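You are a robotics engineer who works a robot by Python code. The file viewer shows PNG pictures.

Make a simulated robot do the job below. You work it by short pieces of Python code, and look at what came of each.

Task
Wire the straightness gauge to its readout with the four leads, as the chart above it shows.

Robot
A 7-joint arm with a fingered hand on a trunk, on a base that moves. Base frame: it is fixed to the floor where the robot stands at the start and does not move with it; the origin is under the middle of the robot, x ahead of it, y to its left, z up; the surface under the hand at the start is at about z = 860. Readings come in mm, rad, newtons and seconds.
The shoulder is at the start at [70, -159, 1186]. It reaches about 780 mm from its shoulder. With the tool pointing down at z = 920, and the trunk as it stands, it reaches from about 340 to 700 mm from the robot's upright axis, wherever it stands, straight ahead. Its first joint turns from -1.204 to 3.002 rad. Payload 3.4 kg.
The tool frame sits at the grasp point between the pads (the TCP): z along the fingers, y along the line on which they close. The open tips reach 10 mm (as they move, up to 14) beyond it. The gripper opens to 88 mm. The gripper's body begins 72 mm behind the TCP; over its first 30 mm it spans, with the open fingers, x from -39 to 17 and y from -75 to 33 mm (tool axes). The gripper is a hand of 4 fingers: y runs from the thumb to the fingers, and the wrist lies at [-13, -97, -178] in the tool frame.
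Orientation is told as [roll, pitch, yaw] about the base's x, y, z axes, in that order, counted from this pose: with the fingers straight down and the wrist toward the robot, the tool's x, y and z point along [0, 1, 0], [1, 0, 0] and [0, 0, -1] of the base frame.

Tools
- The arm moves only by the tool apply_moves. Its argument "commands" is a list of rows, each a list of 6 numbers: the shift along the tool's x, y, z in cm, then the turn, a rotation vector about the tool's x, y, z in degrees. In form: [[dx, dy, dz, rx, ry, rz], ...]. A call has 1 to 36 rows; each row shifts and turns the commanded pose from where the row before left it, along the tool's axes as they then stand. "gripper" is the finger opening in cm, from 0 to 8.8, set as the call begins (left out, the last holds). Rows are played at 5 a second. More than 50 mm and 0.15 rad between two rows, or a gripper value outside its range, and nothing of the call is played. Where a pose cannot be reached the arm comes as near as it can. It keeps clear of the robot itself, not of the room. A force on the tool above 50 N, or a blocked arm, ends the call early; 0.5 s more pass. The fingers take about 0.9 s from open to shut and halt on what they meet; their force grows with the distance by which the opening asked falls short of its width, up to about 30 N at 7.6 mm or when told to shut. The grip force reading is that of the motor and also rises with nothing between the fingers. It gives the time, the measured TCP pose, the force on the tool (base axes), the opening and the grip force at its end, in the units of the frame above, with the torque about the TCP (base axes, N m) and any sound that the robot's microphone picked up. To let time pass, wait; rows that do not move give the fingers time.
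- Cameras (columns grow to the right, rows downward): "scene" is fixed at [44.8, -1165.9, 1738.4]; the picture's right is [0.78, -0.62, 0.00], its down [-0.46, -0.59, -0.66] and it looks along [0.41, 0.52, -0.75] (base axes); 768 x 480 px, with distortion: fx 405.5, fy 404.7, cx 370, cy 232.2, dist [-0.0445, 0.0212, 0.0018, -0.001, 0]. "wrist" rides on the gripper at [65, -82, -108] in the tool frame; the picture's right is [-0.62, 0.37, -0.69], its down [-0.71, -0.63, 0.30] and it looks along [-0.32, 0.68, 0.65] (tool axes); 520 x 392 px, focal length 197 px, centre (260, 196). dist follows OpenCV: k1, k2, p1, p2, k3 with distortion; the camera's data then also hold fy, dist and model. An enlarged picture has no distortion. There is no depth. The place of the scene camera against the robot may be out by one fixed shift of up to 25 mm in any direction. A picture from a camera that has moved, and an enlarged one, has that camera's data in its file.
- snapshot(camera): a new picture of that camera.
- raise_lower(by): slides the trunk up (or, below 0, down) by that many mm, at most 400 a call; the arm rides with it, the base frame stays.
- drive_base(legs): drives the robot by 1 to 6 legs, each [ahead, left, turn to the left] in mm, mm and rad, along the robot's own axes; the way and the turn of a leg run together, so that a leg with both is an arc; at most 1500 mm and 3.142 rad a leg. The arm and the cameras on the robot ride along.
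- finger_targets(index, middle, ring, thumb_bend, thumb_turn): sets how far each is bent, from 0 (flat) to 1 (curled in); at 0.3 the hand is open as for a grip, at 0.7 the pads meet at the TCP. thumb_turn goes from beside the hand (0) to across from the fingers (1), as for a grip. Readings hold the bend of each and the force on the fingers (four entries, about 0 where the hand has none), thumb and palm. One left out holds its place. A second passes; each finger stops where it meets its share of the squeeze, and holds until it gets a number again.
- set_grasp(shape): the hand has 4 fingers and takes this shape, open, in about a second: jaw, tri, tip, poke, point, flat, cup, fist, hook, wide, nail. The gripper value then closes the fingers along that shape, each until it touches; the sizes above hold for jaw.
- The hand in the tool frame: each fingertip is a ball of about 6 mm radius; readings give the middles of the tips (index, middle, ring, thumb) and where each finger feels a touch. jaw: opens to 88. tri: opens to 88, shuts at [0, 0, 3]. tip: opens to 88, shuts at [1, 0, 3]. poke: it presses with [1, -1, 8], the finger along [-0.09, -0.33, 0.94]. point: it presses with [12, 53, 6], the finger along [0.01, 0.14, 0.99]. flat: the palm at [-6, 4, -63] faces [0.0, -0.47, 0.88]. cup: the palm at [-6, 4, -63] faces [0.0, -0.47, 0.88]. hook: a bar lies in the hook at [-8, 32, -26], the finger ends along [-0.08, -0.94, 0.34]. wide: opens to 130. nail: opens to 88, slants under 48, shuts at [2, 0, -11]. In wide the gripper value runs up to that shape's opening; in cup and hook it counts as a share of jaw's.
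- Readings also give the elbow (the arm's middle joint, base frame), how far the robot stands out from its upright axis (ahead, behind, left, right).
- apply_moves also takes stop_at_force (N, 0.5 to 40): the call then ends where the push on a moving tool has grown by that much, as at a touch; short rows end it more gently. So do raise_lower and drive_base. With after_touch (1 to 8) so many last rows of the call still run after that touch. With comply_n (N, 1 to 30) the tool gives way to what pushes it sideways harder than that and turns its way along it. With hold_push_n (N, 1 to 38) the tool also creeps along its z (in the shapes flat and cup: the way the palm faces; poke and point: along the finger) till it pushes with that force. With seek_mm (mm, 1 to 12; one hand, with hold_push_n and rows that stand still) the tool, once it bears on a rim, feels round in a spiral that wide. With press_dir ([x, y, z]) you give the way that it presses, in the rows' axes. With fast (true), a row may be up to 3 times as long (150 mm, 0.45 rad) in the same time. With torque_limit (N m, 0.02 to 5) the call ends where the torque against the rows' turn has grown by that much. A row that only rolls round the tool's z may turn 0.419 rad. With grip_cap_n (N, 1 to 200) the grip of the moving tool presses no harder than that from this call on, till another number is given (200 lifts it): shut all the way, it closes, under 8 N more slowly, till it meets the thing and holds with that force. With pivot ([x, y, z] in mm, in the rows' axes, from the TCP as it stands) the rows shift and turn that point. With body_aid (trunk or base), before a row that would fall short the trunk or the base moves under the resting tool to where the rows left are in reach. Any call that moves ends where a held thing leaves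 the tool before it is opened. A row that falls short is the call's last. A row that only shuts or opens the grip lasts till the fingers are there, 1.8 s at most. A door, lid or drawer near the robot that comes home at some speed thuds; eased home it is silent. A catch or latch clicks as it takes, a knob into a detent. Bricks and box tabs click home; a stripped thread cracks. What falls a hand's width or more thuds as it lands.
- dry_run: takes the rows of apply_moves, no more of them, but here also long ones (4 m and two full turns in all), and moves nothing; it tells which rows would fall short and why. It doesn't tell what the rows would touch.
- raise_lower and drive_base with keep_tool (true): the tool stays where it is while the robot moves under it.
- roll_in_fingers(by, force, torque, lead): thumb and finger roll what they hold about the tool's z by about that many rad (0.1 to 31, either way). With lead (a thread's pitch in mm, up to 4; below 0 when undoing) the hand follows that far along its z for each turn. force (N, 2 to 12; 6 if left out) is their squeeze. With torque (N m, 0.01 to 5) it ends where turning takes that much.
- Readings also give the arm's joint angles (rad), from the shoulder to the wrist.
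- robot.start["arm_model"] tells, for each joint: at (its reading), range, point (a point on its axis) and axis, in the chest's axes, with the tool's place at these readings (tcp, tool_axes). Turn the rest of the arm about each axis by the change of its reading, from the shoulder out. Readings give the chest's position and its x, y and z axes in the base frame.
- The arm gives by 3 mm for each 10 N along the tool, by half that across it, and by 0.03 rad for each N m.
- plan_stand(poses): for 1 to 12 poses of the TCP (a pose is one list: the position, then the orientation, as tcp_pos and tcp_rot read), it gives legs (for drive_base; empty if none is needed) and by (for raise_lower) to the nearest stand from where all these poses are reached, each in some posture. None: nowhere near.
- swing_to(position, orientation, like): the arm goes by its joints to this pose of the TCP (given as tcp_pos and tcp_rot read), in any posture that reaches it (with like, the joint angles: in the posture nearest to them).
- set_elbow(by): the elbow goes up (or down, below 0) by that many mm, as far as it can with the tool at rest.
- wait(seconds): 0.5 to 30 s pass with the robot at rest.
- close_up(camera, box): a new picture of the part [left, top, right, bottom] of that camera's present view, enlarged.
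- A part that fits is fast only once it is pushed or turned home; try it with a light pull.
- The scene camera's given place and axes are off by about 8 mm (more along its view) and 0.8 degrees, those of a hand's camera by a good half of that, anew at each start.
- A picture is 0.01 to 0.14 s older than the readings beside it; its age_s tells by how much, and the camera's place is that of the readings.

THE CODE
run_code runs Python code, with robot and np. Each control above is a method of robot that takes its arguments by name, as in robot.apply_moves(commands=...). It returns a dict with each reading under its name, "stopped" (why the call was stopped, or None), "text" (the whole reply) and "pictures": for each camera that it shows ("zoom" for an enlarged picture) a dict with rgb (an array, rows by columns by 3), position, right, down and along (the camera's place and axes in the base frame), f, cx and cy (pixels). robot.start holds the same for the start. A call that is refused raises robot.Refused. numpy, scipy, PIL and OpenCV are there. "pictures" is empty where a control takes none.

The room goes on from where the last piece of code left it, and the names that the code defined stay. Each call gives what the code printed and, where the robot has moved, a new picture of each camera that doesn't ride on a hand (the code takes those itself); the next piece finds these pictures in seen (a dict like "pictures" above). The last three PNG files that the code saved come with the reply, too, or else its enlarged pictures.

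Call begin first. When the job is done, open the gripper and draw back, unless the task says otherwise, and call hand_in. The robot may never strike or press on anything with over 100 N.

Request:
begin()

```text
The code runs in /workdir/runs/start0.
t: 0.0
tcp_pos: [268.9, -439.1, 1149.6]
tcp_rot: [0.002, 0.001, 0.0]
wrist_force: [-1.2, -0.1, 0.0]
moment: [-0.01, 0.04, -0.01]
opening: 87.4
gripper_force: 0.0
shape: jaw
bend: [0.3, 0.3, 0.3, 0.3, 0.97]
finger forces: [0.1, 0.0, 0.0, 0.0, 0.0, 0.1]
fingertips: [[4.8, 48.1, 2.2], [-8.5, 49.8, 3.1], [-22.4, 49.7, 0.0], [-0.1, -50.5, 1.9]]
joint angles: [2.496, -0.044, -1.583, 2.077, -1.829, 1.456, 1.121]
elbow: [239.3, -176.3, 1407.2]
trunk travel left (down, up): [-808.0, 32.0]
robot x, y, heading: [0.7, 1.4, 0.002]
stands out: [333.0, 225.0, 222.0, 498.0]
chest position: [1.4, -1.1, 1186.1]
chest axes: [[1.0, 0.0, -0.0002], [0.0, 1.0, 0.0014], [0.0002, -0.0014, 1.0]]
at 0 s; pictures: scene
```

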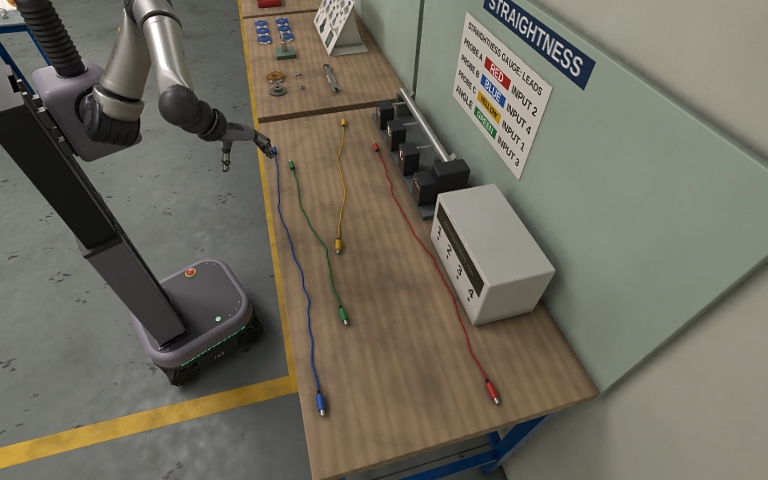

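```python
import numpy as np, cv2
from PIL import Image
print(robot.start.keys())
print(robot.start['arm_model'])
for k,v in robot.start['pictures'].items():
    print(k,{a:(b if a!='rgb' else b.shape) for a,b in v.items()})
def save(p,name,scale=1):
    im=Image.fromarray(np.asarray(p['rgb']).astype(np.uint8))
    if scale!=1: im=im.resize((int(im.width*scale),int(im.height*scale)),Image.LANCZOS)
    im.save(name)
r=robot.snapshot(camera='wrist'); print(r['text']); 
print({a:(b if a!='rgb' else b.shape) for a,b in r['pictures']['wrist'].items()})
save(r['pictures']['wrist'],'w.png',2)
r=robot.close_up(camera='scene',box=[430,0,610,190]); print(r['text']); save(r['pictures']['zoom'],'a.png')
print({a:(b if a!='rgb' else b.shape) for a,b in r['pictures']['zoom'].items()})
r=robot.close_up(camera='scene',box=[350,80,560,330]); save(r['pictures']['zoom'],'b.png')
```

```text
dict_keys(['stopped', 'text', 't', 'tcp_pos', 'tcp_rot', 'wrist_force', 'moment', 'opening', 'gripper_force', 'shape', 'bend', 'finger forces', 'fingertips', 'joint angles', 'elbow', 'trunk travel left (down, up)', 'robot x, y, heading', 'stands out', 'chest position', 'chest axes', 'pictures', 'arm_model'])
{'at': [2.49669, -0.04311, -1.58301, 2.07781, -1.82893, 1.45648, 1.11998], 'range': [[-1.15192, 2.96706], [-0.40143, 2.56563], [-2.56563, 2.56563], [0.03491, 2.51327], [-2.86234, 2.86234], [-2.00713, 2.00713], [-3.00197, 3.00197]], 'point': [[69.8, -90.5, 0.4], [69.8, -157.2, 0.5], [120.2, -153.5, 67.5], [238.2, -173.4, 225.1], [227.5, -269.8, 212.9], [172.4, -447.6, 143.3], [205.4, -447.7, 99.3]], 'axis': [[0.0, -1.0, 0.0014], [0.7992, -0.0008, -0.601], [0.6005, 0.0441, 0.7984], [0.7995, -0.013, -0.6005], [-0.2774, -0.8947, -0.35], [0.7192, -0.435, 0.5418], [0.6011, -0.0013, -0.7991]], 'slides': [False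, False, False, False, False, False, False], 'tcp': [269.1, -435.3, -34.6], 'tool_axes': [[0.0002, 1.0, -0.0015], [1.0, -0.0002, -0.0008], [-0.0008, -0.0015, -1.0]]}
scene {'position': array([   44.8, -1165.9,  1738.4]), 'right': array([ 0.7846, -0.62  ,  0.    ]), 'down': array([-0.4642, -0.5873, -0.663 ]), 'along': array([ 0.4111,  0.5202, -0.7486]), 'f': 405.5, 'cx': 370.0, 'cy': 232.2, 'fy': 404.7, 'dist': array([-0.0445,  0.0212,  0.0018, -0.001 ,  0.    ]), 'model': 'radial', 'age_s': 0.118, 'rgb': (480, 768, 3)}
wrist {'position': array([ 188.3, -374.8, 1260. ]), 'right': array([ 0.3684, -0.6206,  0.6922]), 'down': array([-0.6302, -0.7141, -0.3047]), 'along': array([ 0.6834, -0.324 , -0.6541]), 'f': 197.1, 'cx': 260.0, 'cy': 196.0, 'age_s': 0.128, 'rgb': (392, 520, 3)}
taken
{'position': array([ 188.3, -374.8, 1260. ]), 'right': array([ 0.3684, -0.6206,  0.6922]), 'down': array([-0.6302, -0.7141, -0.3047]), 'along': array([ 0.6834, -0.324 , -0.6541]), 'f': 197.1, 'cx': 260.0, 'cy': 196.0, 'age_s': 0.128, 'rgb': (392, 520, 3)}
2.44 times; it has an f, cx and cy of its own
{'position': array([   44.8, -1165.9,  1738.4]), 'right': array([ 0.7846, -0.62  ,  0.    ]), 'down': array([-0.4642, -0.5873, -0.663 ]), 'along': array([ 0.4111,  0.5202, -0.7486]), 'f': 990.0, 'cx': 9.9, 'cy': 583.5, 'age_s': 0.118, 'rgb': (480, 768, 3)}
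at 0 s; pictures: w.png, a.png, b.png
```

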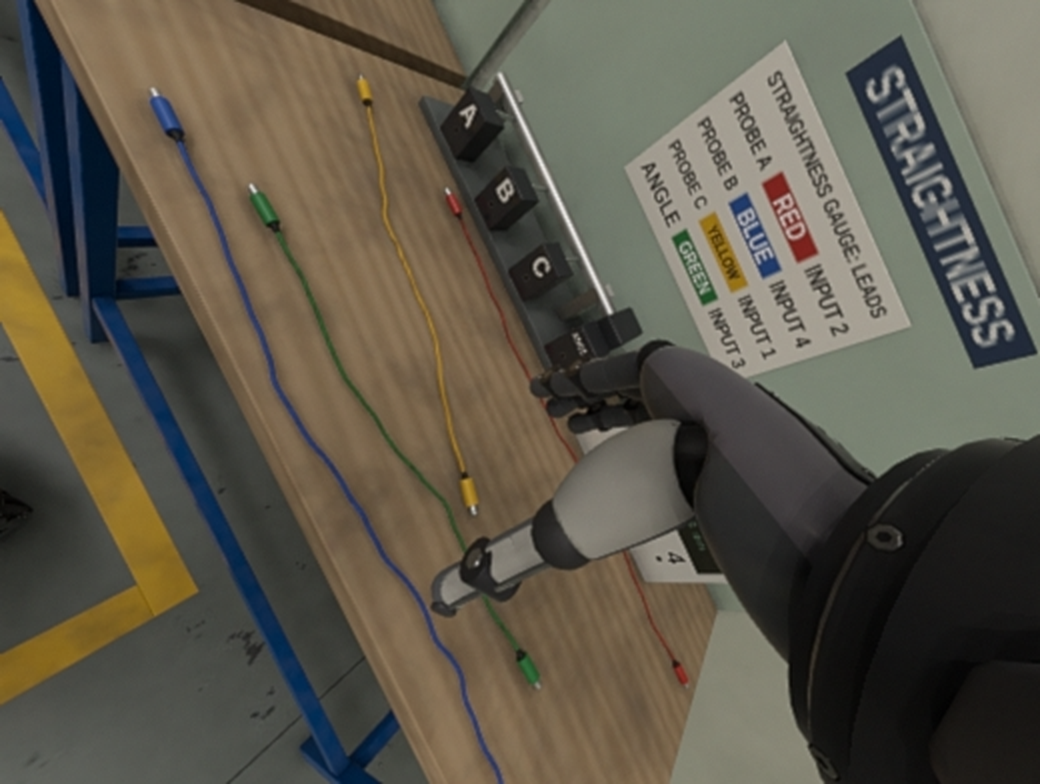

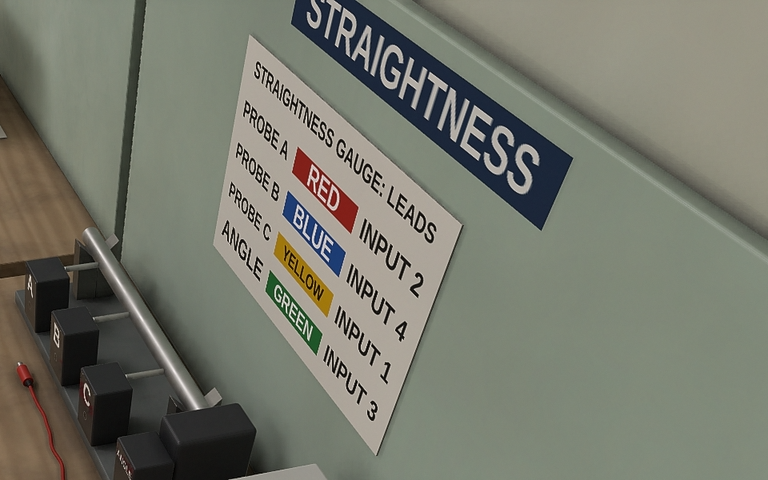

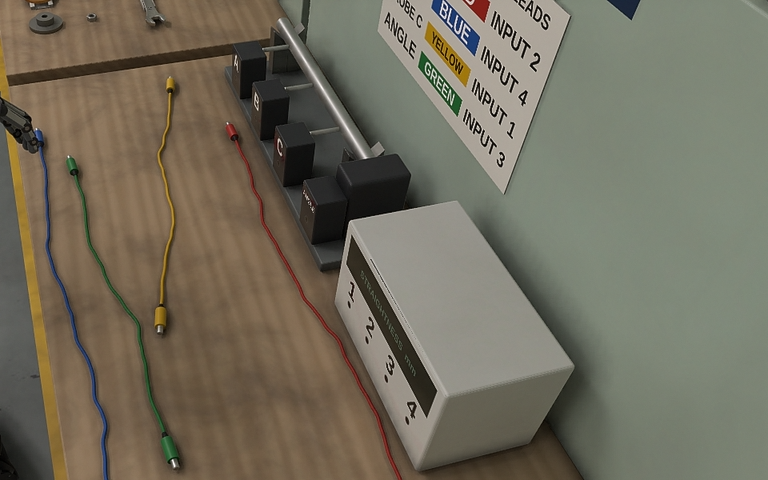

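```python
def ray(p,u,v):
    if 'dist' in p and p.get('dist') is not None:
        K=np.array([[p['f'],0,p['cx']],[0,p.get('fy',p['f']),p['cy']],[0,0,1]])
        x,y=cv2.undistortPoints(np.array([[[u,v]]],float),K,np.array(p['dist']))[0,0]
    else:
        x=(u-p['cx'])/p['f']; y=(v-p['cy'])/p['f']
    d=x*np.array(p['right'])+y*np.array(p['down'])+np.array(p['along'])
    return np.array(p['position'],float),d/np.linalg.norm(d)
def hit(p,u,v,val,ax=2):
    o,d=ray(p,u,v); return o+d*(val-o[ax])/d[ax]
def proj(p,X):
    d=np.array(X,float)-p['position']
    x=d@p['right'];y=d@p['down'];z=d@p['along']
    x/=z;y/=z
    if 'dist' in p and p.get('dist') is not None:
        k1,k2,p1,p2,k3=p['dist']; r2=x*x+y*y; s=1+k1*r2+k2*r2*r2+k3*r2**3
        x,y=x*s+2*p1*x*y+p2*(r2+2*x*x), y*s+p1*(r2+2*y*y)+2*p2*x*y
    return np.array([p['cx']+p['f']*x,p['cy']+p.get('fy',p['f'])*y])
def tri(obs):
    A=np.zeros((3,3));b=np.zeros(3)
    for p,u,v in obs:
        o,d=ray(p,u,v);M=np.eye(3)-np.outer(d,d);A+=M;b+=M@o
    X=np.linalg.solve(A,b)
    return X,[np.round(proj(p,X)-[u,v],1) for p,u,v in obs]
np.set_printoptions(precision=2,suppress=True,linewidth=150)
S0=robot.start['pictures']['scene']
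def zoom(cam,box,name=None):
    p=robot.close_up(camera=cam,box=[int(b) for b in box])['pictures']['zoom']
    if name: save(p,name)
    return p
z1=zoom('scene',[350,90,478,220],'a.png')
z2=zoom('scene',[410,210,538,330],'b.png')
z3=zoom('scene',[250,110,378,190],'c.png')
for n,(u,v) in dict(b1=(274,151),g1=(291,165),y1=(344,122),r1=(375,147),y2=(338,245),g2=(343,315),b2=(321,403),r2=(492,390),c1=(312,479),c2=(598,395),c3=(258,120),ro=(473,326),ro2=(431,237),ro3=(533,311)).items():
    print(n,hit(S0,u,v,866))
```

```text
b1 [496.33 -50.67 866.  ]
g1 [ 503.08 -155.26  866.  ]
y1 [794.84 -57.31 866.  ]
r1 [ 788.59 -253.43  866.  ]
y2 [ 424.01 -541.77  866.  ]
g2 [ 305.03 -730.61  866.  ]
b2 [ 145.53 -872.57  866.  ]
r2 [  448.57 -1078.54   866.  ]
c1 [  53.6  -979.22  866.  ]
c2 [  618.82 -1229.45   866.  ]
c3 [544.6  160.73 866.  ]
ro [ 531.25 -948.23  866.  ]
ro2 [ 648.89 -681.69  866.  ]
ro3 [  678.66 -1013.29   866.  ]
at 0 s; pictures: a.png, b.png, c.png
```

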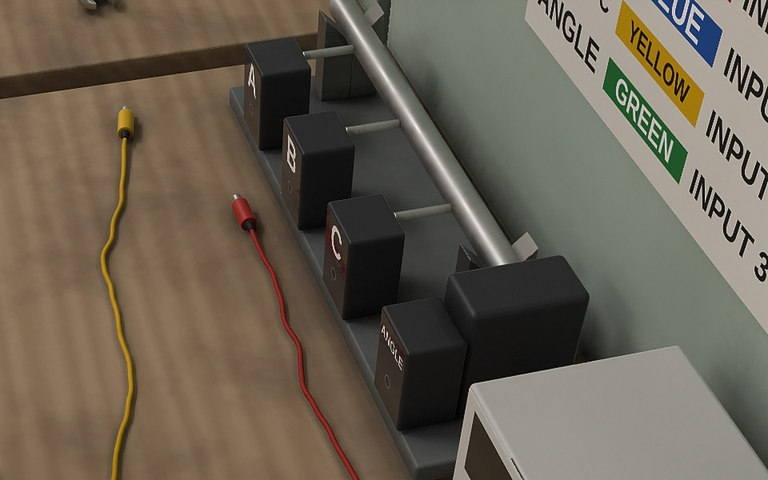

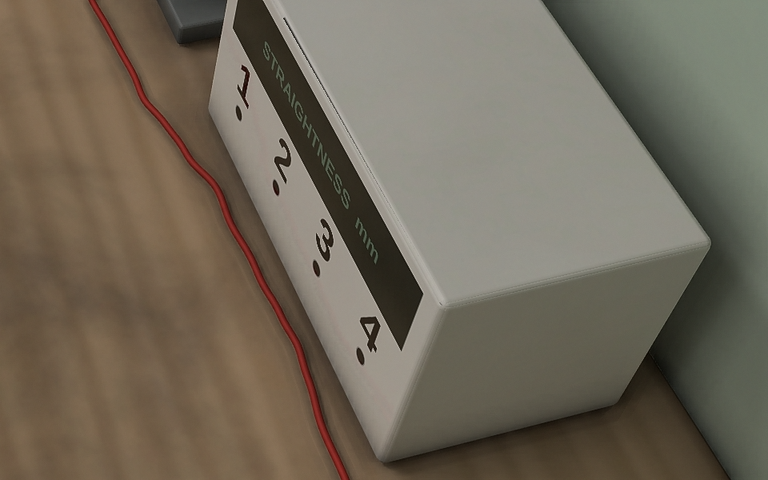

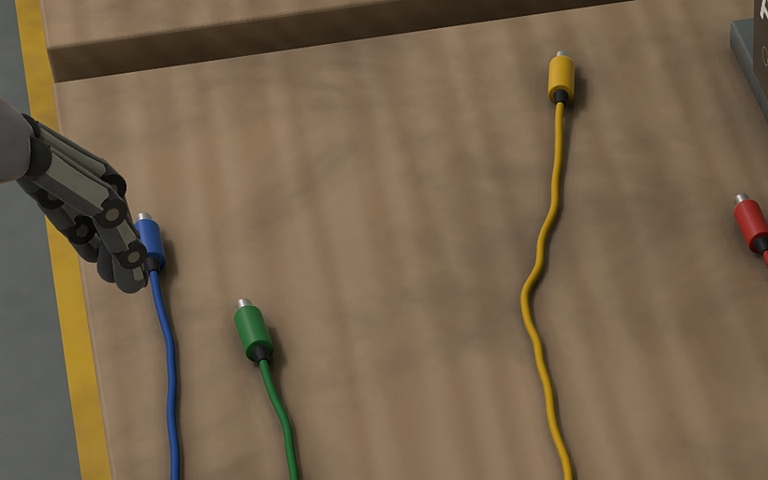

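```python
za=zoom('wrist',[60,35,150,125],'a.png')
zb=zoom('wrist',[200,35,330,195],'b.png')
zc=zoom('scene',[290,295,390,425],'c.png')
print(za['f'],zb['f'],zc['f'],za['rgb'].shape)
```

```text
858.5 482.9 1478.2 (392, 520, 3)
at 0 s; pictures: a.png, b.png, c.png
```

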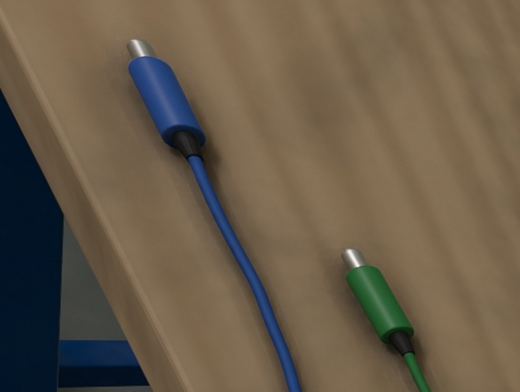

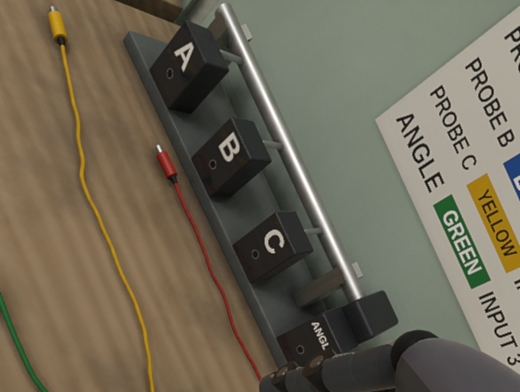

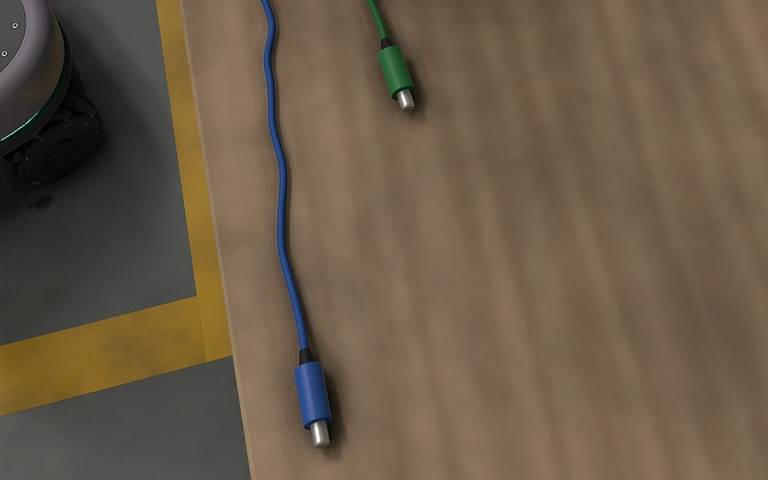

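```python
from scipy.spatial.transform import Rotation as Rot
R0=np.array([[0,1,0],[1,0,0],[0,0,-1]],float).T
def rpy2R(rpy): return Rot.from_euler('xyz',rpy).as_matrix()@R0
def R2rpy(R): return Rot.from_matrix(R@R0.T).as_euler('xyz')
last={'r':robot.start}
def upd(r):
    last['r']=r; return r
def pose(r=None):
    r=r or last['r']; return np.array(r['tcp_pos'],float),rpy2R(r['tcp_rot'])
def brief(r=None):
    r=r or last['r']
    print('t',r['t'],'pos',r['tcp_pos'],'rot',r['tcp_rot'],'F',r['wrist_force'],'M',r['moment'],'open',r['opening'],'gf',r['gripper_force'],'stop',r['stopped'])
def rows_between(p0,Ra,p1,Rb,step=40,ang=0.12):
    rv=Rot.from_matrix(Ra.T@Rb).as_rotvec()
    n=max(1,int(np.ceil(max(np.linalg.norm(p1-p0)/step,np.linalg.norm(rv)/ang))))
    rows=[];R=Ra.copy()
    for i in range(n):
        d=R.T@(p1-p0)/n
        rows.append([float(x) for x in list(d/10)+list(np.degrees(rv/n))])
        R=R@Rot.from_rotvec(rv/n).as_matrix()
    return rows
r=upd(robot.drive_base(legs=[[0,0,-0.406]])); print(r['text'])
print(r.keys())
r=robot.snapshot(camera='wrist'); print(r.keys()); save(r['pictures']['wrist'],'w.png',2)
p,R=pose(); w=r['pictures']['wrist']
print(R.T@(w['position']-p),R.T@w['right'],R.T@w['down'],R.T@w['along'])
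```

```text
t: 1.8
tcp_pos: [77.3, -509.0, 1150.9]
tcp_rot: [0.002, 0.001, -0.4]
wrist_force: [-0.7, 0.9, 0.6]
moment: [0.02, 0.04, 0.0]
opening: 87.4
gripper_force: 0.1
shape: jaw
bend: [0.3, 0.3, 0.3, 0.3, 0.97]
finger forces: [0.0, 0.0, 0.1, 0.0, 0.1, 0.1]
fingertips: [[4.8, 48.1, 2.2], [-8.5, 49.8, 3.1], [-22.4, 49.7, 0.0], [-0.1, -50.5, 1.9]]
joint angles: [2.498, -0.044, -1.583, 2.077, -1.829, 1.457, 1.121]
elbow: [150.2, -252.9, 1409.0]
trunk travel left (down, up): [-808.0, 32.0]
robot x, y, heading: [-2.7, -3.0, -0.404]
stands out: [334.0, 259.0, 265.0, 498.0]
chest position: [1.1, -1.0, 1186.1]
chest axes: [[0.9205, -0.3908, -0.0004], [0.3908, 0.9205, 0.0012], [-0.0001, -0.0013, 1.0]]
dict_keys(['stopped', 'text', 't', 'tcp_pos', 'tcp_rot', 'wrist_force', 'moment', 'opening', 'gripper_force', 'shape', 'bend', 'finger forces', 'fingertips', 'joint angles', 'elbow', 'trunk travel left (down, up)', 'robot x, y, heading', 'stands out', 'chest position', 'chest axes', 'pictures'])
dict_keys(['stopped', 'text', 'taken', 'pictures'])
[  64.63  -81.19 -107.89] [-0.62  0.37 -0.69] [-0.71 -0.63  0.3 ] [-0.33  0.68  0.66]
at 2 s; pictures: scene, w.png
```

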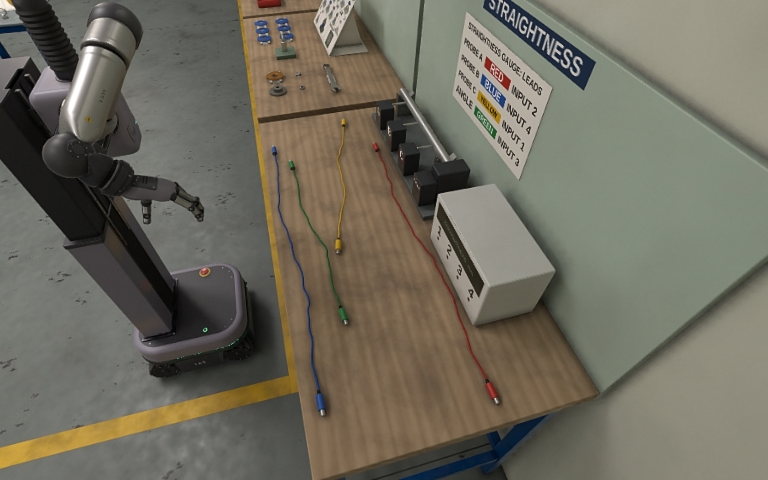

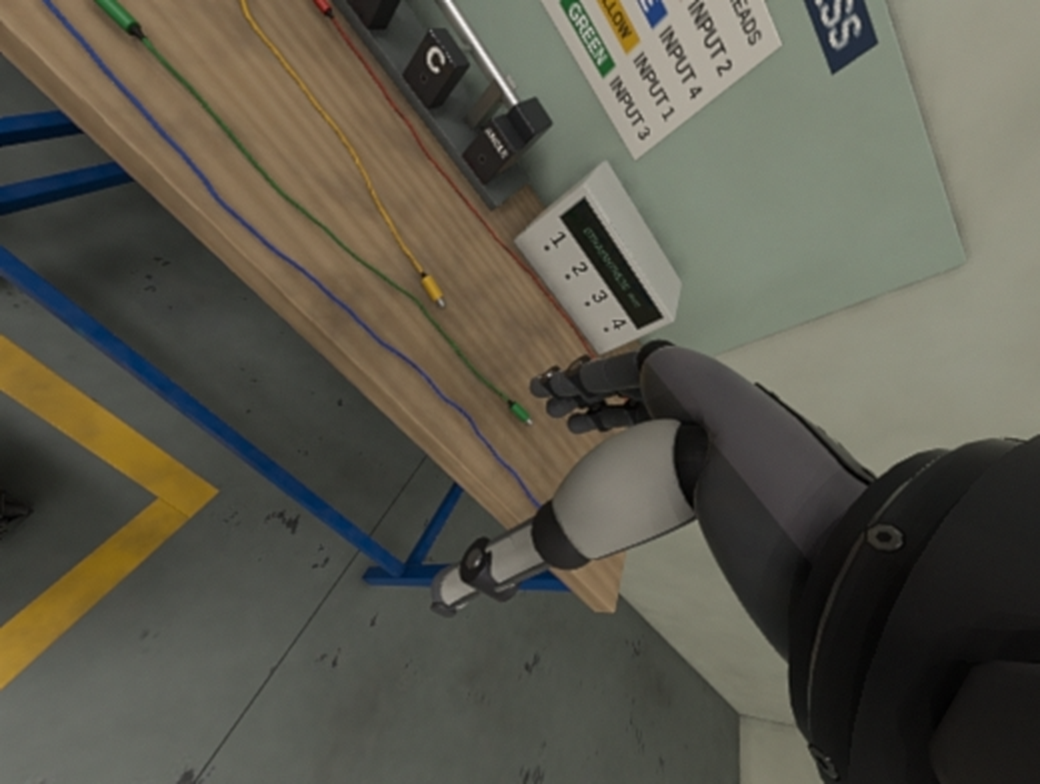

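```python
TH=-0.406
def Rz(a): return Rot.from_euler('z',a).as_matrix()
RB=Rz(TH)
def B2W(v): return RB@np.array(v,float)
def W2B(v): return RB.T@np.array(v,float)
r=upd(robot.drive_base(legs=[[100,-200,0]])); print(r['text'])
print(W2B(r['chest position']),W2B(r['tcp_pos']))
w=robot.snapshot(camera='wrist')['pictures']['wrist']; save(w,'w.png',2)
```

```text
t: 3.9
tcp_pos: [92.0, -731.7, 1148.2]
tcp_rot: [0.004, 0.002, -0.4]
wrist_force: [0.5, -0.2, -0.5]
moment: [0.02, 0.0, -0.04]
opening: 87.4
gripper_force: 0.0
shape: jaw
bend: [0.3, 0.3, 0.3, 0.3, 0.97]
finger forces: [0.0, 0.1, 0.0, 0.1, 0.1, 0.0]
fingertips: [[4.8, 48.1, 2.2], [-8.5, 49.8, 3.1], [-22.4, 49.7, 0.0], [-0.1, -50.5, 1.9]]
joint angles: [2.498, -0.042, -1.583, 2.077, -1.829, 1.457, 1.122]
elbow: [166.6, -476.6, 1410.7]
trunk travel left (down, up): [-808.0, 32.0]
robot x, y, heading: [14.6, -223.2, -0.399]
stands out: [334.0, 251.0, 243.0, 500.0]
chest position: [13.8, -224.6, 1186.4]
chest axes: [[0.9213, -0.389, -0.0006], [0.389, 0.9213, 0.0024], [-0.0004, -0.0024, 1.0]]
[ 101.38 -200.89 1186.4 ] [ 373.5  -635.88 1148.2 ]
at 4 s; pictures: scene, w.png
```

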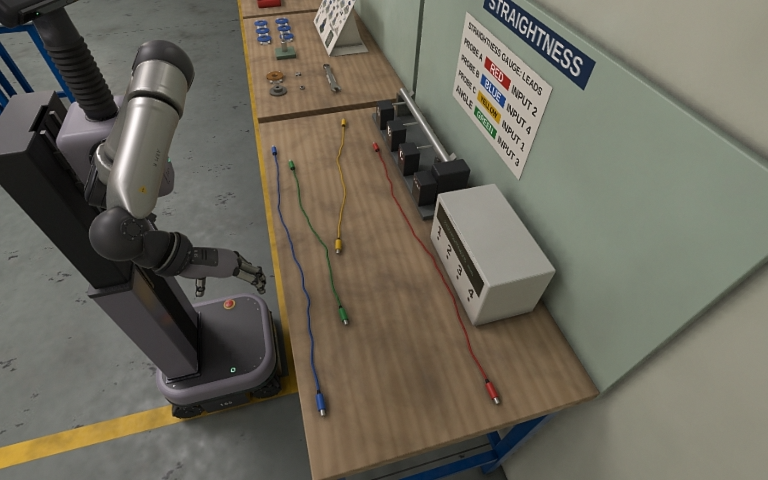

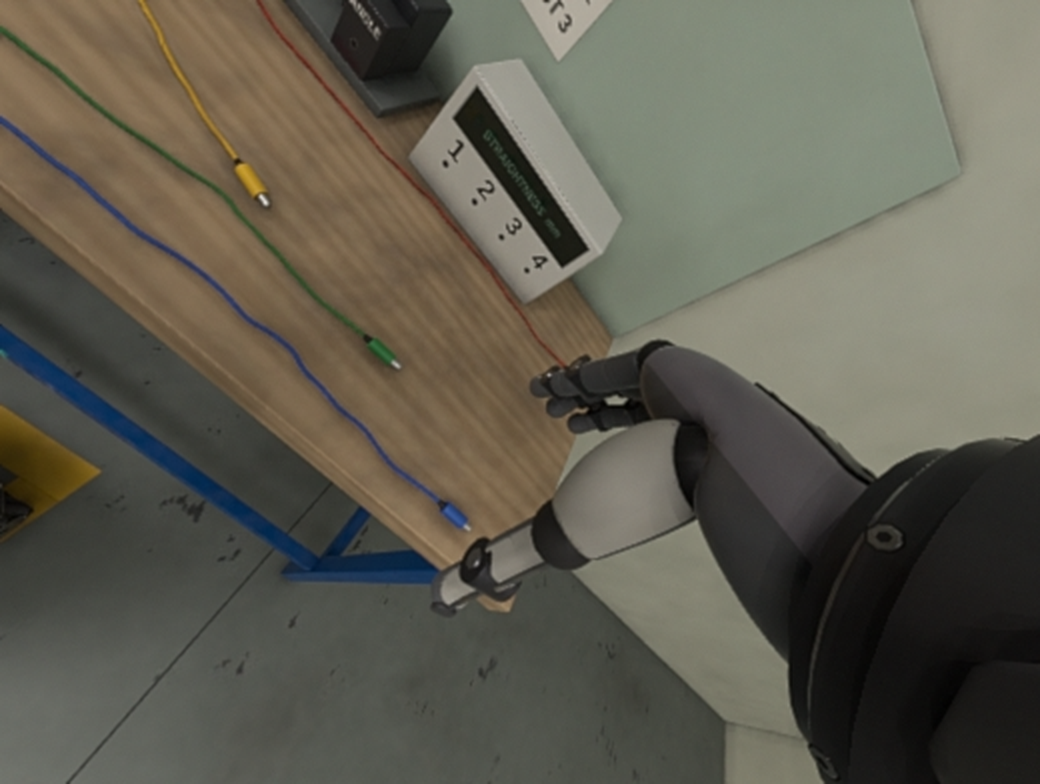

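```python
AM=robot.start['arm_model']
def fk(q,r=None,allp=False):
    r=r or last['r']
    Rc=np.array(r['chest axes']).T; pc=np.array(r['chest position'])
    R=np.eye(3);t=np.zeros(3);pts=[]
    for i in range(7):
        a=np.array(AM['axis'][i]);a=a/np.linalg.norm(a);p=np.array(AM['point'][i])
        pts.append(pc+Rc@(R@p+t))
        Ri=Rot.from_rotvec(a*(q[i]-AM['at'][i])).as_matrix()
        t=t+R@(p-Ri@p);R=R@Ri
    P=pc+Rc@(R@np.array(AM['tcp'])+t); RR=Rc@R@np.array(AM['tool_axes']).T
    return (P,RR,pts) if allp else (P,RR)
P,RR=fk(last['r']['joint angles']);print(P,R2rpy(RR))
print(np.array(last['r']['chest axes']))
def RT(yaw=0,tilt=0,lean=0):
    # yaw about vertical rel. to bench; tilt about tool y; lean about tool x (deg)
    return RB@Rz(np.radians(yaw))@R0@Rot.from_euler('x',lean,degrees=True).as_matrix()@Rot.from_euler('y',tilt,degrees=True).as_matrix()
def dry(pb,R):
    p0,Ra=pose(); rows=rows_between(p0,Ra,B2W(pb),R,step=45,ang=0.14)
    return robot.dry_run(commands=rows)['text']
for pb,y in [([560,-500,1020],0),([600,-330,880],0),([820,-500,915],90),([820,-500,915],-90),([820,-300,915],-90),([820,-300,915],90)]:
    print(pb,y,dry(pb,RT(y)))
```

```text
[  92.4  -730.34 1150.81] [ 0.  -0.  -0.4]
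[[ 0.92 -0.39 -0.  ]
 [ 0.39  0.92  0.  ]
 [-0.   -0.    1.  ]]
[560, -500, 1020] 0 every row is in reach
fingertips at the last pose, as now bent (base frame): [[365.0, -693.0, 1020.0], [360.0, -706.0, 1019.0], [354.0, -719.0, 1022.0], [272.0, -659.0, 1021.0]]
[600, -330, 880] 0 every row is in reach
fingertips at the last pose, as now bent (base frame): [[468.0, -553.0, 880.0], [464.0, -566.0, 879.0], [458.0, -579.0, 882.0], [375.0, -518.0, 881.0]]
[820, -500, 915] 90 would fall short: row 9, 10, 11, 12 (row 9: the arm is stretched; short by 4.0 mm and 0.0 rad; no clear posture reaches the last pose from here; it does with the base 200.0 mm ahead and 0.0 to the left; with body_aid the robot looks for a place from which the rows are in reach)
fingertips at the last pose, as now bent (base frame): [[571.0, -734.0, 915.0], [584.0, -739.0, 914.0], [597.0, -744.0, 917.0], [537.0, -827.0, 916.0]]
[820, -500, 915] -90 would fall short: row 7, 8, 9, 10, 11, 12 (row 7: the arm would meet the robot's body; short by 7.0 mm and 0.017 rad; no clear posture reaches the last pose from here; it does with the base 200.0 mm ahead and 0.0 to the left; with body_aid the robot looks for a place from which the rows are in reach)
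fingertips at the last pose, as now bent (base frame): [[542.0, -828.0, 915.0], [528.0, -824.0, 914.0], [516.0, -818.0, 917.0], [576.0, -735.0, 916.0]]
[820, -300, 915] -90 would fall short: row 4, 7, 8, 9, 10, 11, 12, 13, 14 (row 4: the arm would meet the robot's body; short by 20.0 mm and 0.052 rad; no clear posture reaches the last pose from here; it does with the base 200.0 mm ahead and 0.0 to the left; with body_aid the robot looks for a place from which the rows are in reach)
fingertips at the last pose, as now bent (base frame): [[620.0, -644.0, 915.0], [607.0, -640.0, 913.0], [594.0, -634.0, 916.0], [655.0, -551.0, 915.0]]
[820, -300, 915] 90 would fall short: row 12, 13, 14 (row 12: the arm is stretched; short by 10.0 mm and 0.017 rad; no clear posture reaches the last pose from here; it does with the base 200.0 mm ahead and 0.0 to the left; with body_aid the robot looks for a place from which the rows are in reach)
fingertips at the last pose, as now bent (base frame): [[650.0, -551.0, 914.0], [663.0, -555.0, 913.0], [676.0, -561.0, 916.0], [615.0, -643.0, 916.0]]
at 4 s; pictures: scene
```

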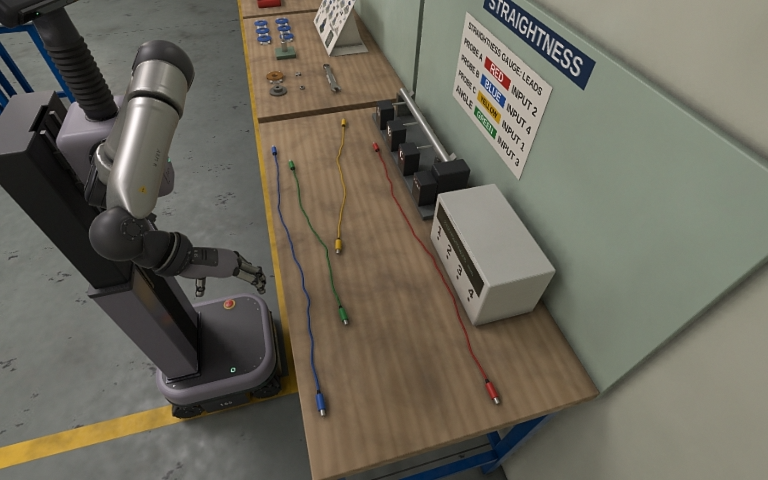

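```python
LOG=[]
def goto(pb,R,step=40,ang=0.12,check=True,quiet=False,**kw):
    p0,Ra=pose(); rows=rows_between(p0,Ra,B2W(pb),R,step,ang)
    if check:
        t=robot.dry_run(commands=rows)['text']
        if not t.startswith('every row'):
            print('NOT MOVED',t); return None
    r=upd(robot.apply_moves(commands=rows,**kw))
    if not quiet: st(R)
    return r
def st(Rt=None):
    r=last['r'];p,R=pose()
    e='' if Rt is None else 'roterr(deg,B) %s'%np.degrees(W2B(Rot.from_matrix(R@Rt.T).as_rotvec()))
    print('t',r['t'],'B',W2B(p),e,'F',W2B(r['wrist_force']),'open',r['opening'],'gf',r['gripper_force'],'stop',r['stopped'])
def wsnap(name=None,scale=2):
    w=robot.snapshot(camera='wrist')['pictures']['wrist']; w['pose']=pose()
    if name: save(w,name,scale)
    return w
r=goto([560,-500,1020],RT(0)); print(r['text'])
w=wsnap('w.png')
```

```text
t 6.5 B [ 557.55 -498.64 1021.8 ] roterr(deg,B) [-0.11 -0.11 -0.23] F [ 0.04 -0.85  0.9 ] open 87.8 gf 0.1 stop None
t: 6.5
tcp_pos: [315.3, -678.3, 1021.8]
tcp_rot: [-0.002, -0.002, -0.41]
wrist_force: [-0.3, -0.8, 0.9]
moment: [0.0, -0.02, 0.0]
opening: 87.8
gripper_force: 0.1
shape: jaw
bend: [0.3, 0.3, 0.3, 0.3, 0.97]
finger forces: [0.2, 0.0, 0.0, 0.0, 0.0, 0.0]
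fingertips: [[4.8, 48.1, 2.2], [-8.5, 49.8, 3.1], [-22.4, 49.7, 0.0], [-0.1, -50.5, 1.9]]
joint angles: [2.487, -0.222, -0.721, 2.128, -1.36, 0.763, 1.269]
elbow: [205.1, -426.1, 1391.4]
joints allow a turn about the tool's z of: [0.175, -3.665]
trunk travel left (down, up): [-808.0, 32.0]
robot x, y, heading: [14.7, -223.3, -0.399]
stands out: [520.0, 251.0, 243.0, 365.0]
chest position: [14.2, -223.6, 1184.3]
chest axes: [[0.9213, -0.3889, -0.0004], [0.3889, 0.9213, 0.001], [0.0, -0.001, 1.0]]
at 6 s; pictures: scene, w.png
```

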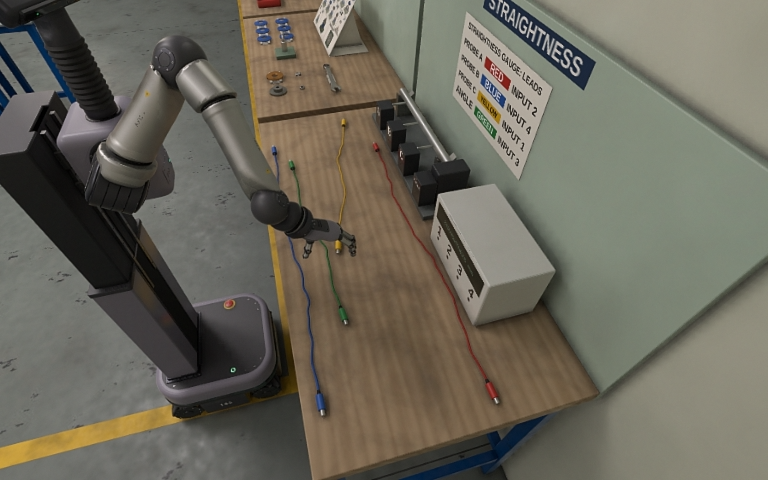

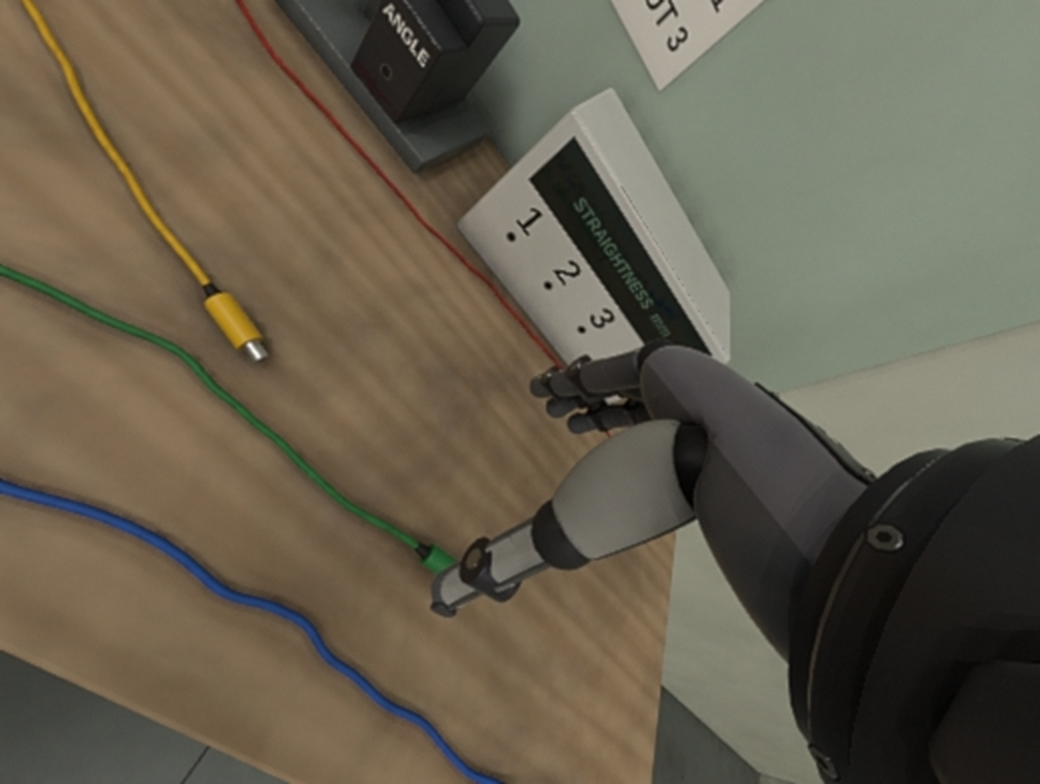

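```python
def still(n=1,**kw):
    return upd(robot.apply_moves(commands=[[0,0,0,0,0,0]]*n,**kw))
def zoomat(cam,X,half,name=None,p=None):
    if p is None: p=robot.snapshot(camera=cam)['pictures'][cam]
    u,v=proj(p,X); H,W=p['rgb'].shape[:2]
    hw=half*W/H
    return zoom(cam,[max(0,u-hw),max(0,v-half),min(W,u+hw),min(H,v+half)],name)
ims=[]
for sh in ['jaw','tri','tip','nail']:
    upd(robot.set_grasp(shape=sh))
    r=still(3,gripper=1.8)
    print(sh,r['opening'],r['fingertips'],r['bend'])
    a=zoomat('scene',pose()[0]+[0,0,30],40)
    b=zoomat('wrist',pose()[0],70)
    ims.append(np.hstack([a['rgb'],cv2.resize(b['rgb'],(636,480))]))
Image.fromarray(np.vstack(ims[:2])).save('a.png');Image.fromarray(np.vstack(ims[2:])).save('b.png')
```

```text
jaw 17.2 [[5.2, 14.5, 2.8], [-8.5, 15.6, 3.7], [-23.2, 15.5, 1.0], [-0.2, -15.9, 3.1]] [0.62, 0.62, 0.62, 0.62, 1.0]
tri 19.3 [[6.9, 14.9, 3.5], [-6.8, 14.6, 3.1], [-21.1, -5.7, -45.8], [-0.3, -15.2, 1.6]] [0.62, 0.62, 0.95, 0.61, 1.0]
tip 17.8 [[-0.3, 13.7, 3.3], [-7.1, -3.4, -39.7], [-20.9, -6.4, -46.7], [0.3, -14.9, 1.2]] [0.62, 0.93, 0.95, 0.61, 1.0]
nail 17.7 [[2.0, 15.2, -10.3], [-7.1, -3.4, -39.7], [-20.9, -6.6, -45.3], [1.8, -15.8, -11.7]] [0.71, 0.93, 0.95, 0.5, 1.0]
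at 18 s; pictures: scene, a.png, b.png
```

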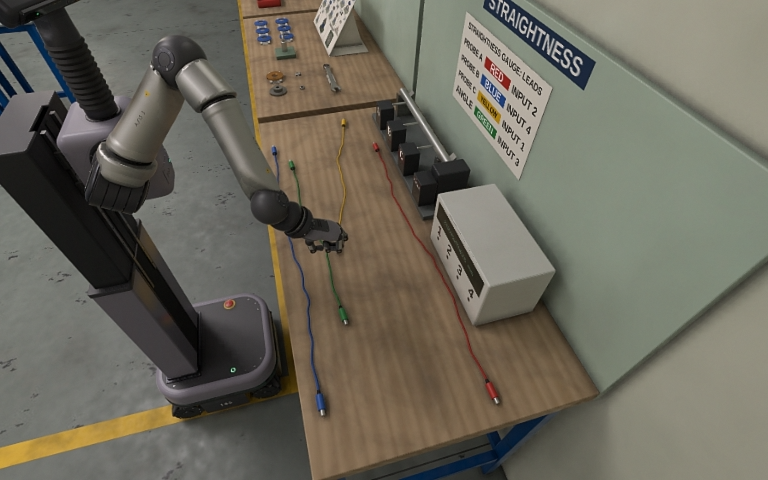

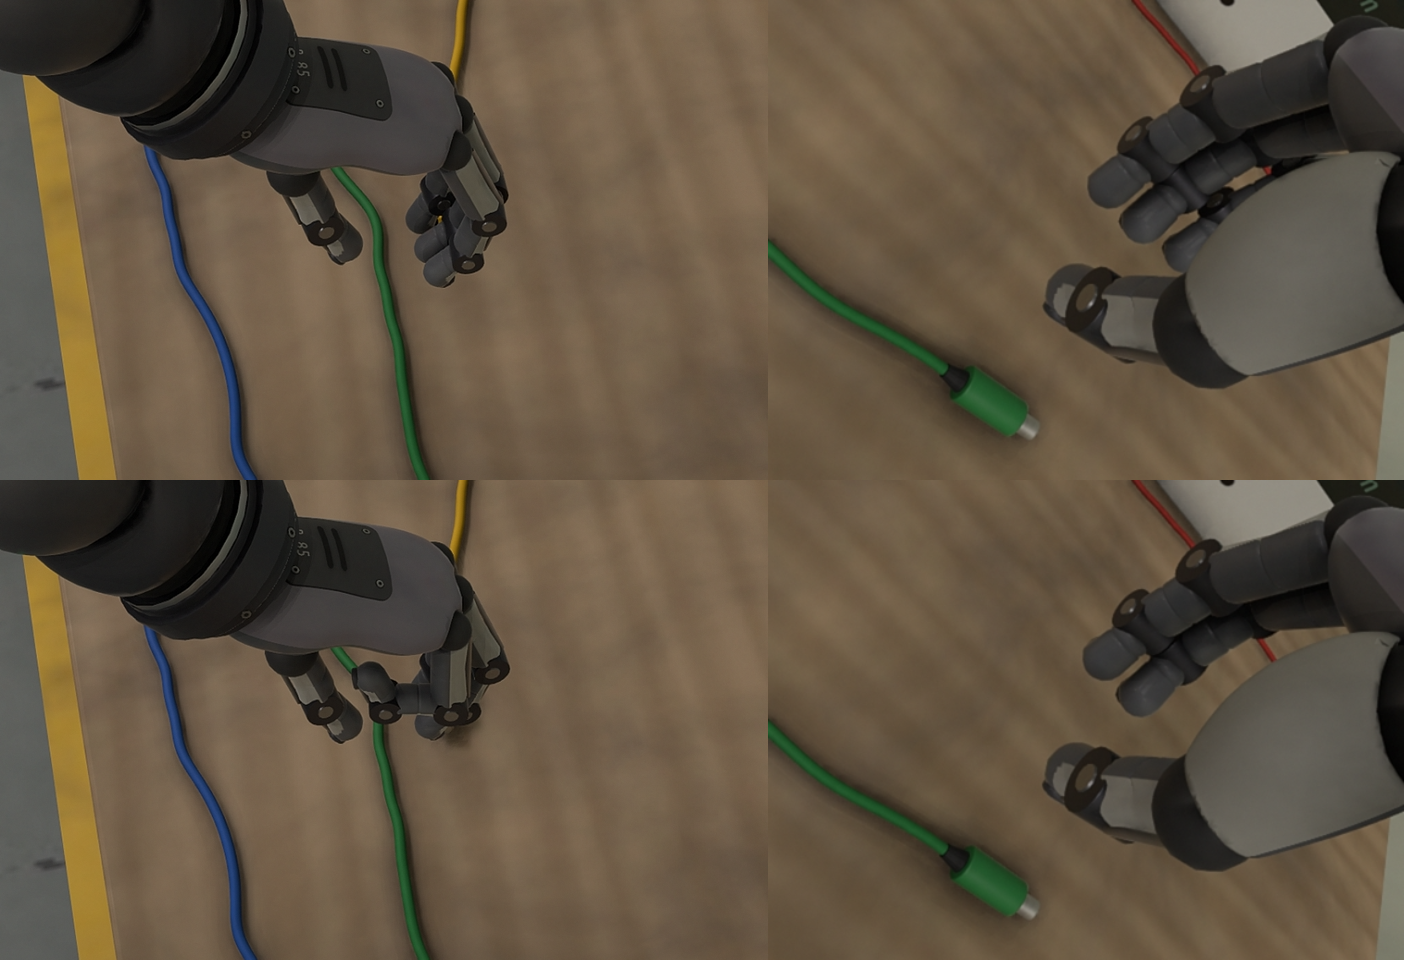

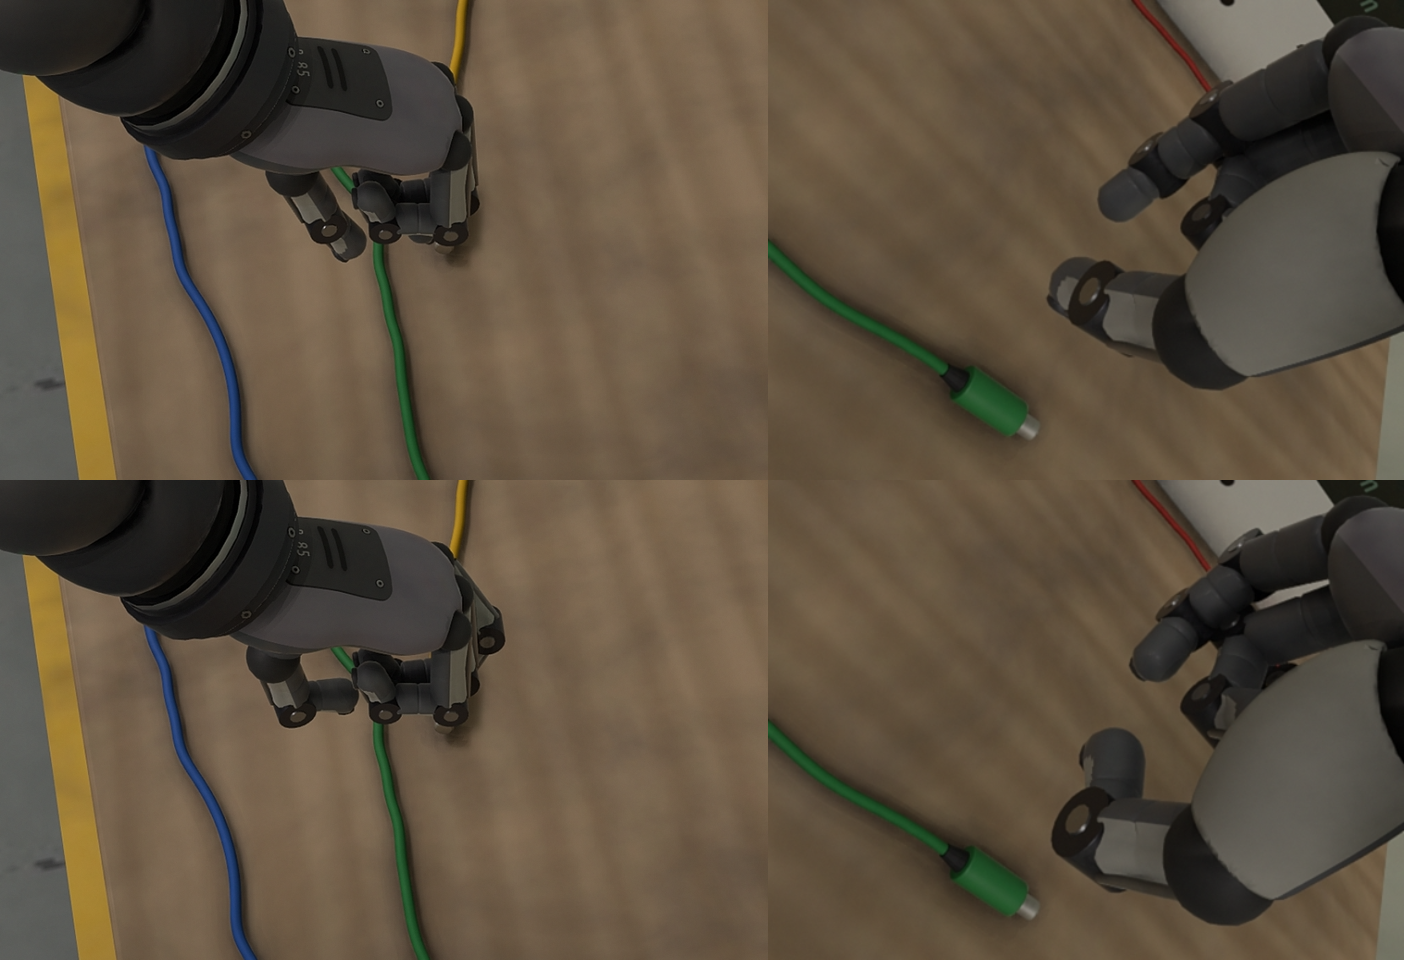

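```python
upd(robot.set_grasp(shape='tri')); still(2,gripper=4.0)
W1=w
for nm,a,b in [('1',(238.5,113.5),(511,236)),('2',(276,187.5),(548,285)),('3',(316.5,268.5),(581,329))]:
    X,e=tri([(z2,*a),(W1,b[0]/2-.25,b[1]/2-.25)]); print(nm,W2B(X),e)
X,e=tri([(z1,388,381),(W1,385/2,71/2)]); print('ang',W2B(X),e)
X,e=tri([(z2,384,461),(W1,0,0)])
X,e=tri([(z2,209,106),(W1,458/2,223/2)]); print('bl corner',W2B(X),e)
X,e=tri([(z1,472,384),(W1,577/2,110/2)]); print('tl corner',W2B(X),e)
a=zoom('wrist',[235,95,310,175],'a.png'); b=zoom('wrist',[160,0,245,90],'b.png')
```

```text
1 [ 849.07 -438.14  923.45] [array([-4.4, 18. ]), array([ 1.3, -6.5])]
2 [ 849.53 -500.5   922.78] [array([-5.7, 16.7]), array([ 1.4, -5.4])]
3 [ 850.76 -562.62  920.93] [array([-6.3, 14.9]), array([ 1.3, -4.4])]
ang [ 852.25 -262.42  921.54] [array([ 0.5, 20. ]), array([ -0.6, -11.9])]
bl corner [ 849.17 -395.41  883.09] [array([-4.3, 17.3]), array([ 1. , -6.5])]
tl corner [ 855.81 -394.88 1037.61] [array([ 0.3, 22.6]), array([  2.2, -12. ])]
at 21 s; pictures: scene, a.png, b.png
```

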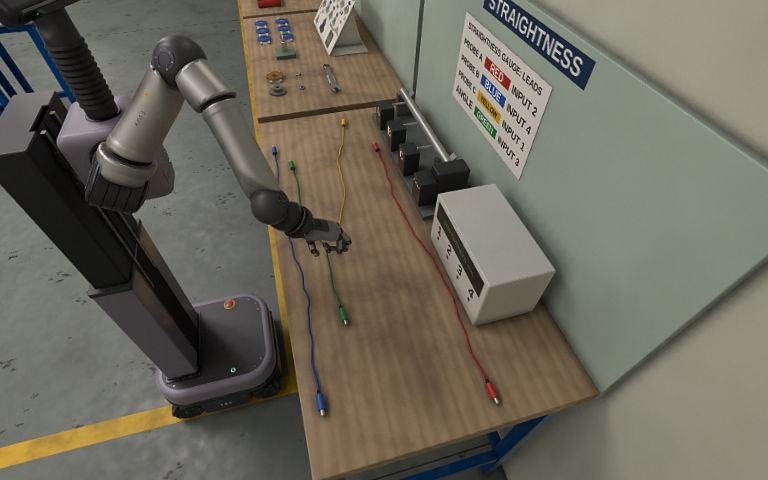

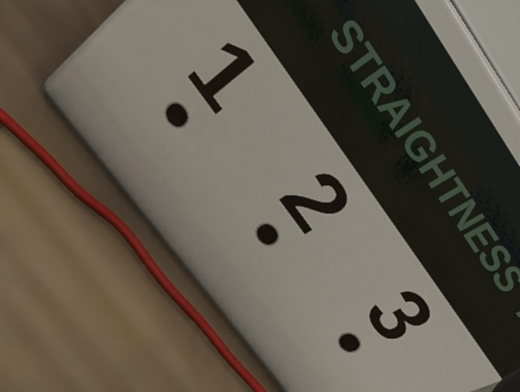

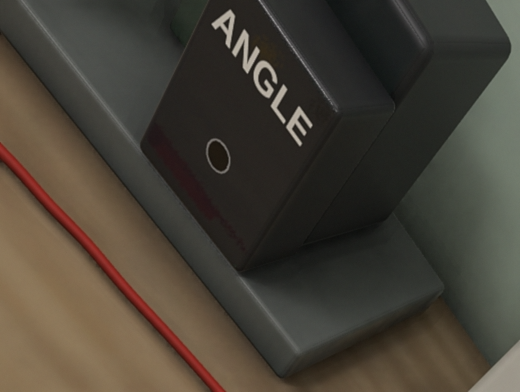

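```python
print('edge',W2B(hit(W1,0,325,860)),W2B(hit(W1,165,392,860)))
SOCK={'1':[849,-432,915],'2':[849,-495,915],'3':[849,-558,915],'4':[849,-621,915],'G':[852,-255,915]}
def rect(p,c,ax1,ax2,half,res=0.2):
    # plane picture centred on c (bench coords), ax1 to the right, ax2 up
    n=int(2*half/res)+1
    g=(np.arange(n)-(n-1)/2)*res
    Xb=np.array(c,float)+g[None,:,None]*np.array(ax1,float)-g[:,None,None]*np.array(ax2,float)
    d=Xb@RB.T-p['position']
    z=d@p['along']; x=d@p['right']/z; y=d@p['down']/z
    if p.get('dist') is not None:
        k1,k2,p1,p2,k3=p['dist']; r2=x*x+y*y; s=1+k1*r2+k2*r2*r2
        x,y=x*s+2*p1*x*y+p2*(r2+2*x*x), y*s+p1*(r2+2*y*y)+2*p2*x*y
    mx=(p['cx']+p['f']*x).astype(np.float32); my=(p['cy']+p.get('fy',p['f'])*y).astype(np.float32)
    return cv2.remap(np.asarray(p['rgb']),mx,my,cv2.INTER_CUBIC)
VIEWS=[]
def view(keys=None):
    w=wsnap(); v={'w':w,'z':{}}
    for k in (keys or SOCK):
        X=B2W(SOCK[k]); 
        if (X-w['position'])@w['along']<30: continue
        u,vv=proj(w,X)
        if 15<u<505 and 15<vv<377:
            u0=min(max(u-43,0),520-87);v0=min(max(vv-33,0),392-66)
            v['z'][k]=zoom('wrist',[u0,v0,u0+87,v0+66])
    VIEWS.append(v); return v
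view()
for pb,y in [([700,-560,1000],0),([700,-420,950],0),([620,-300,1000],0)]:
    goto(pb,RT(y)); view()
def sheet(vs,keys,half=25):
    rows=[]
    for v in vs:
        rows.append(np.hstack([rect(v['z'][k],SOCK[k],[0,-1,0],[0,0,1],half,0.3) if k in v['z'] else np.zeros((int(2*half/.3)+1,)*2+(3,),np.uint8) for k in keys]))
    return np.vstack(rows)
Image.fromarray(sheet(VIEWS,list(SOCK))).save('a.png'); save(VIEWS[-1]['w'],'w.png',2)
```

```text
edge [ 445.94 -430.19  860.  ] [ 453.03 -589.05  860.  ]
t 22.2 B [ 701.53 -557.56  998.9 ] roterr(deg,B) [0.06 0.23 0.29] F [ 0.14  0.17 -0.5 ] open 39.7 gf 0.2 stop None
t 23.5 B [ 700.41 -419.48  949.8 ] roterr(deg,B) [ 0.06 -0.06 -0.29] F [0.3  1.33 0.  ] open 39.7 gf 0.1 stop None
t 24.9 B [ 618.51 -303.17 1002.3 ] roterr(deg,B) [-0.11 -0.34  0.23] F [ 0.54 -0.75  0.  ] open 39.7 gf 0.1 stop None
at 25 s; pictures: scene, a.png, w.png
```

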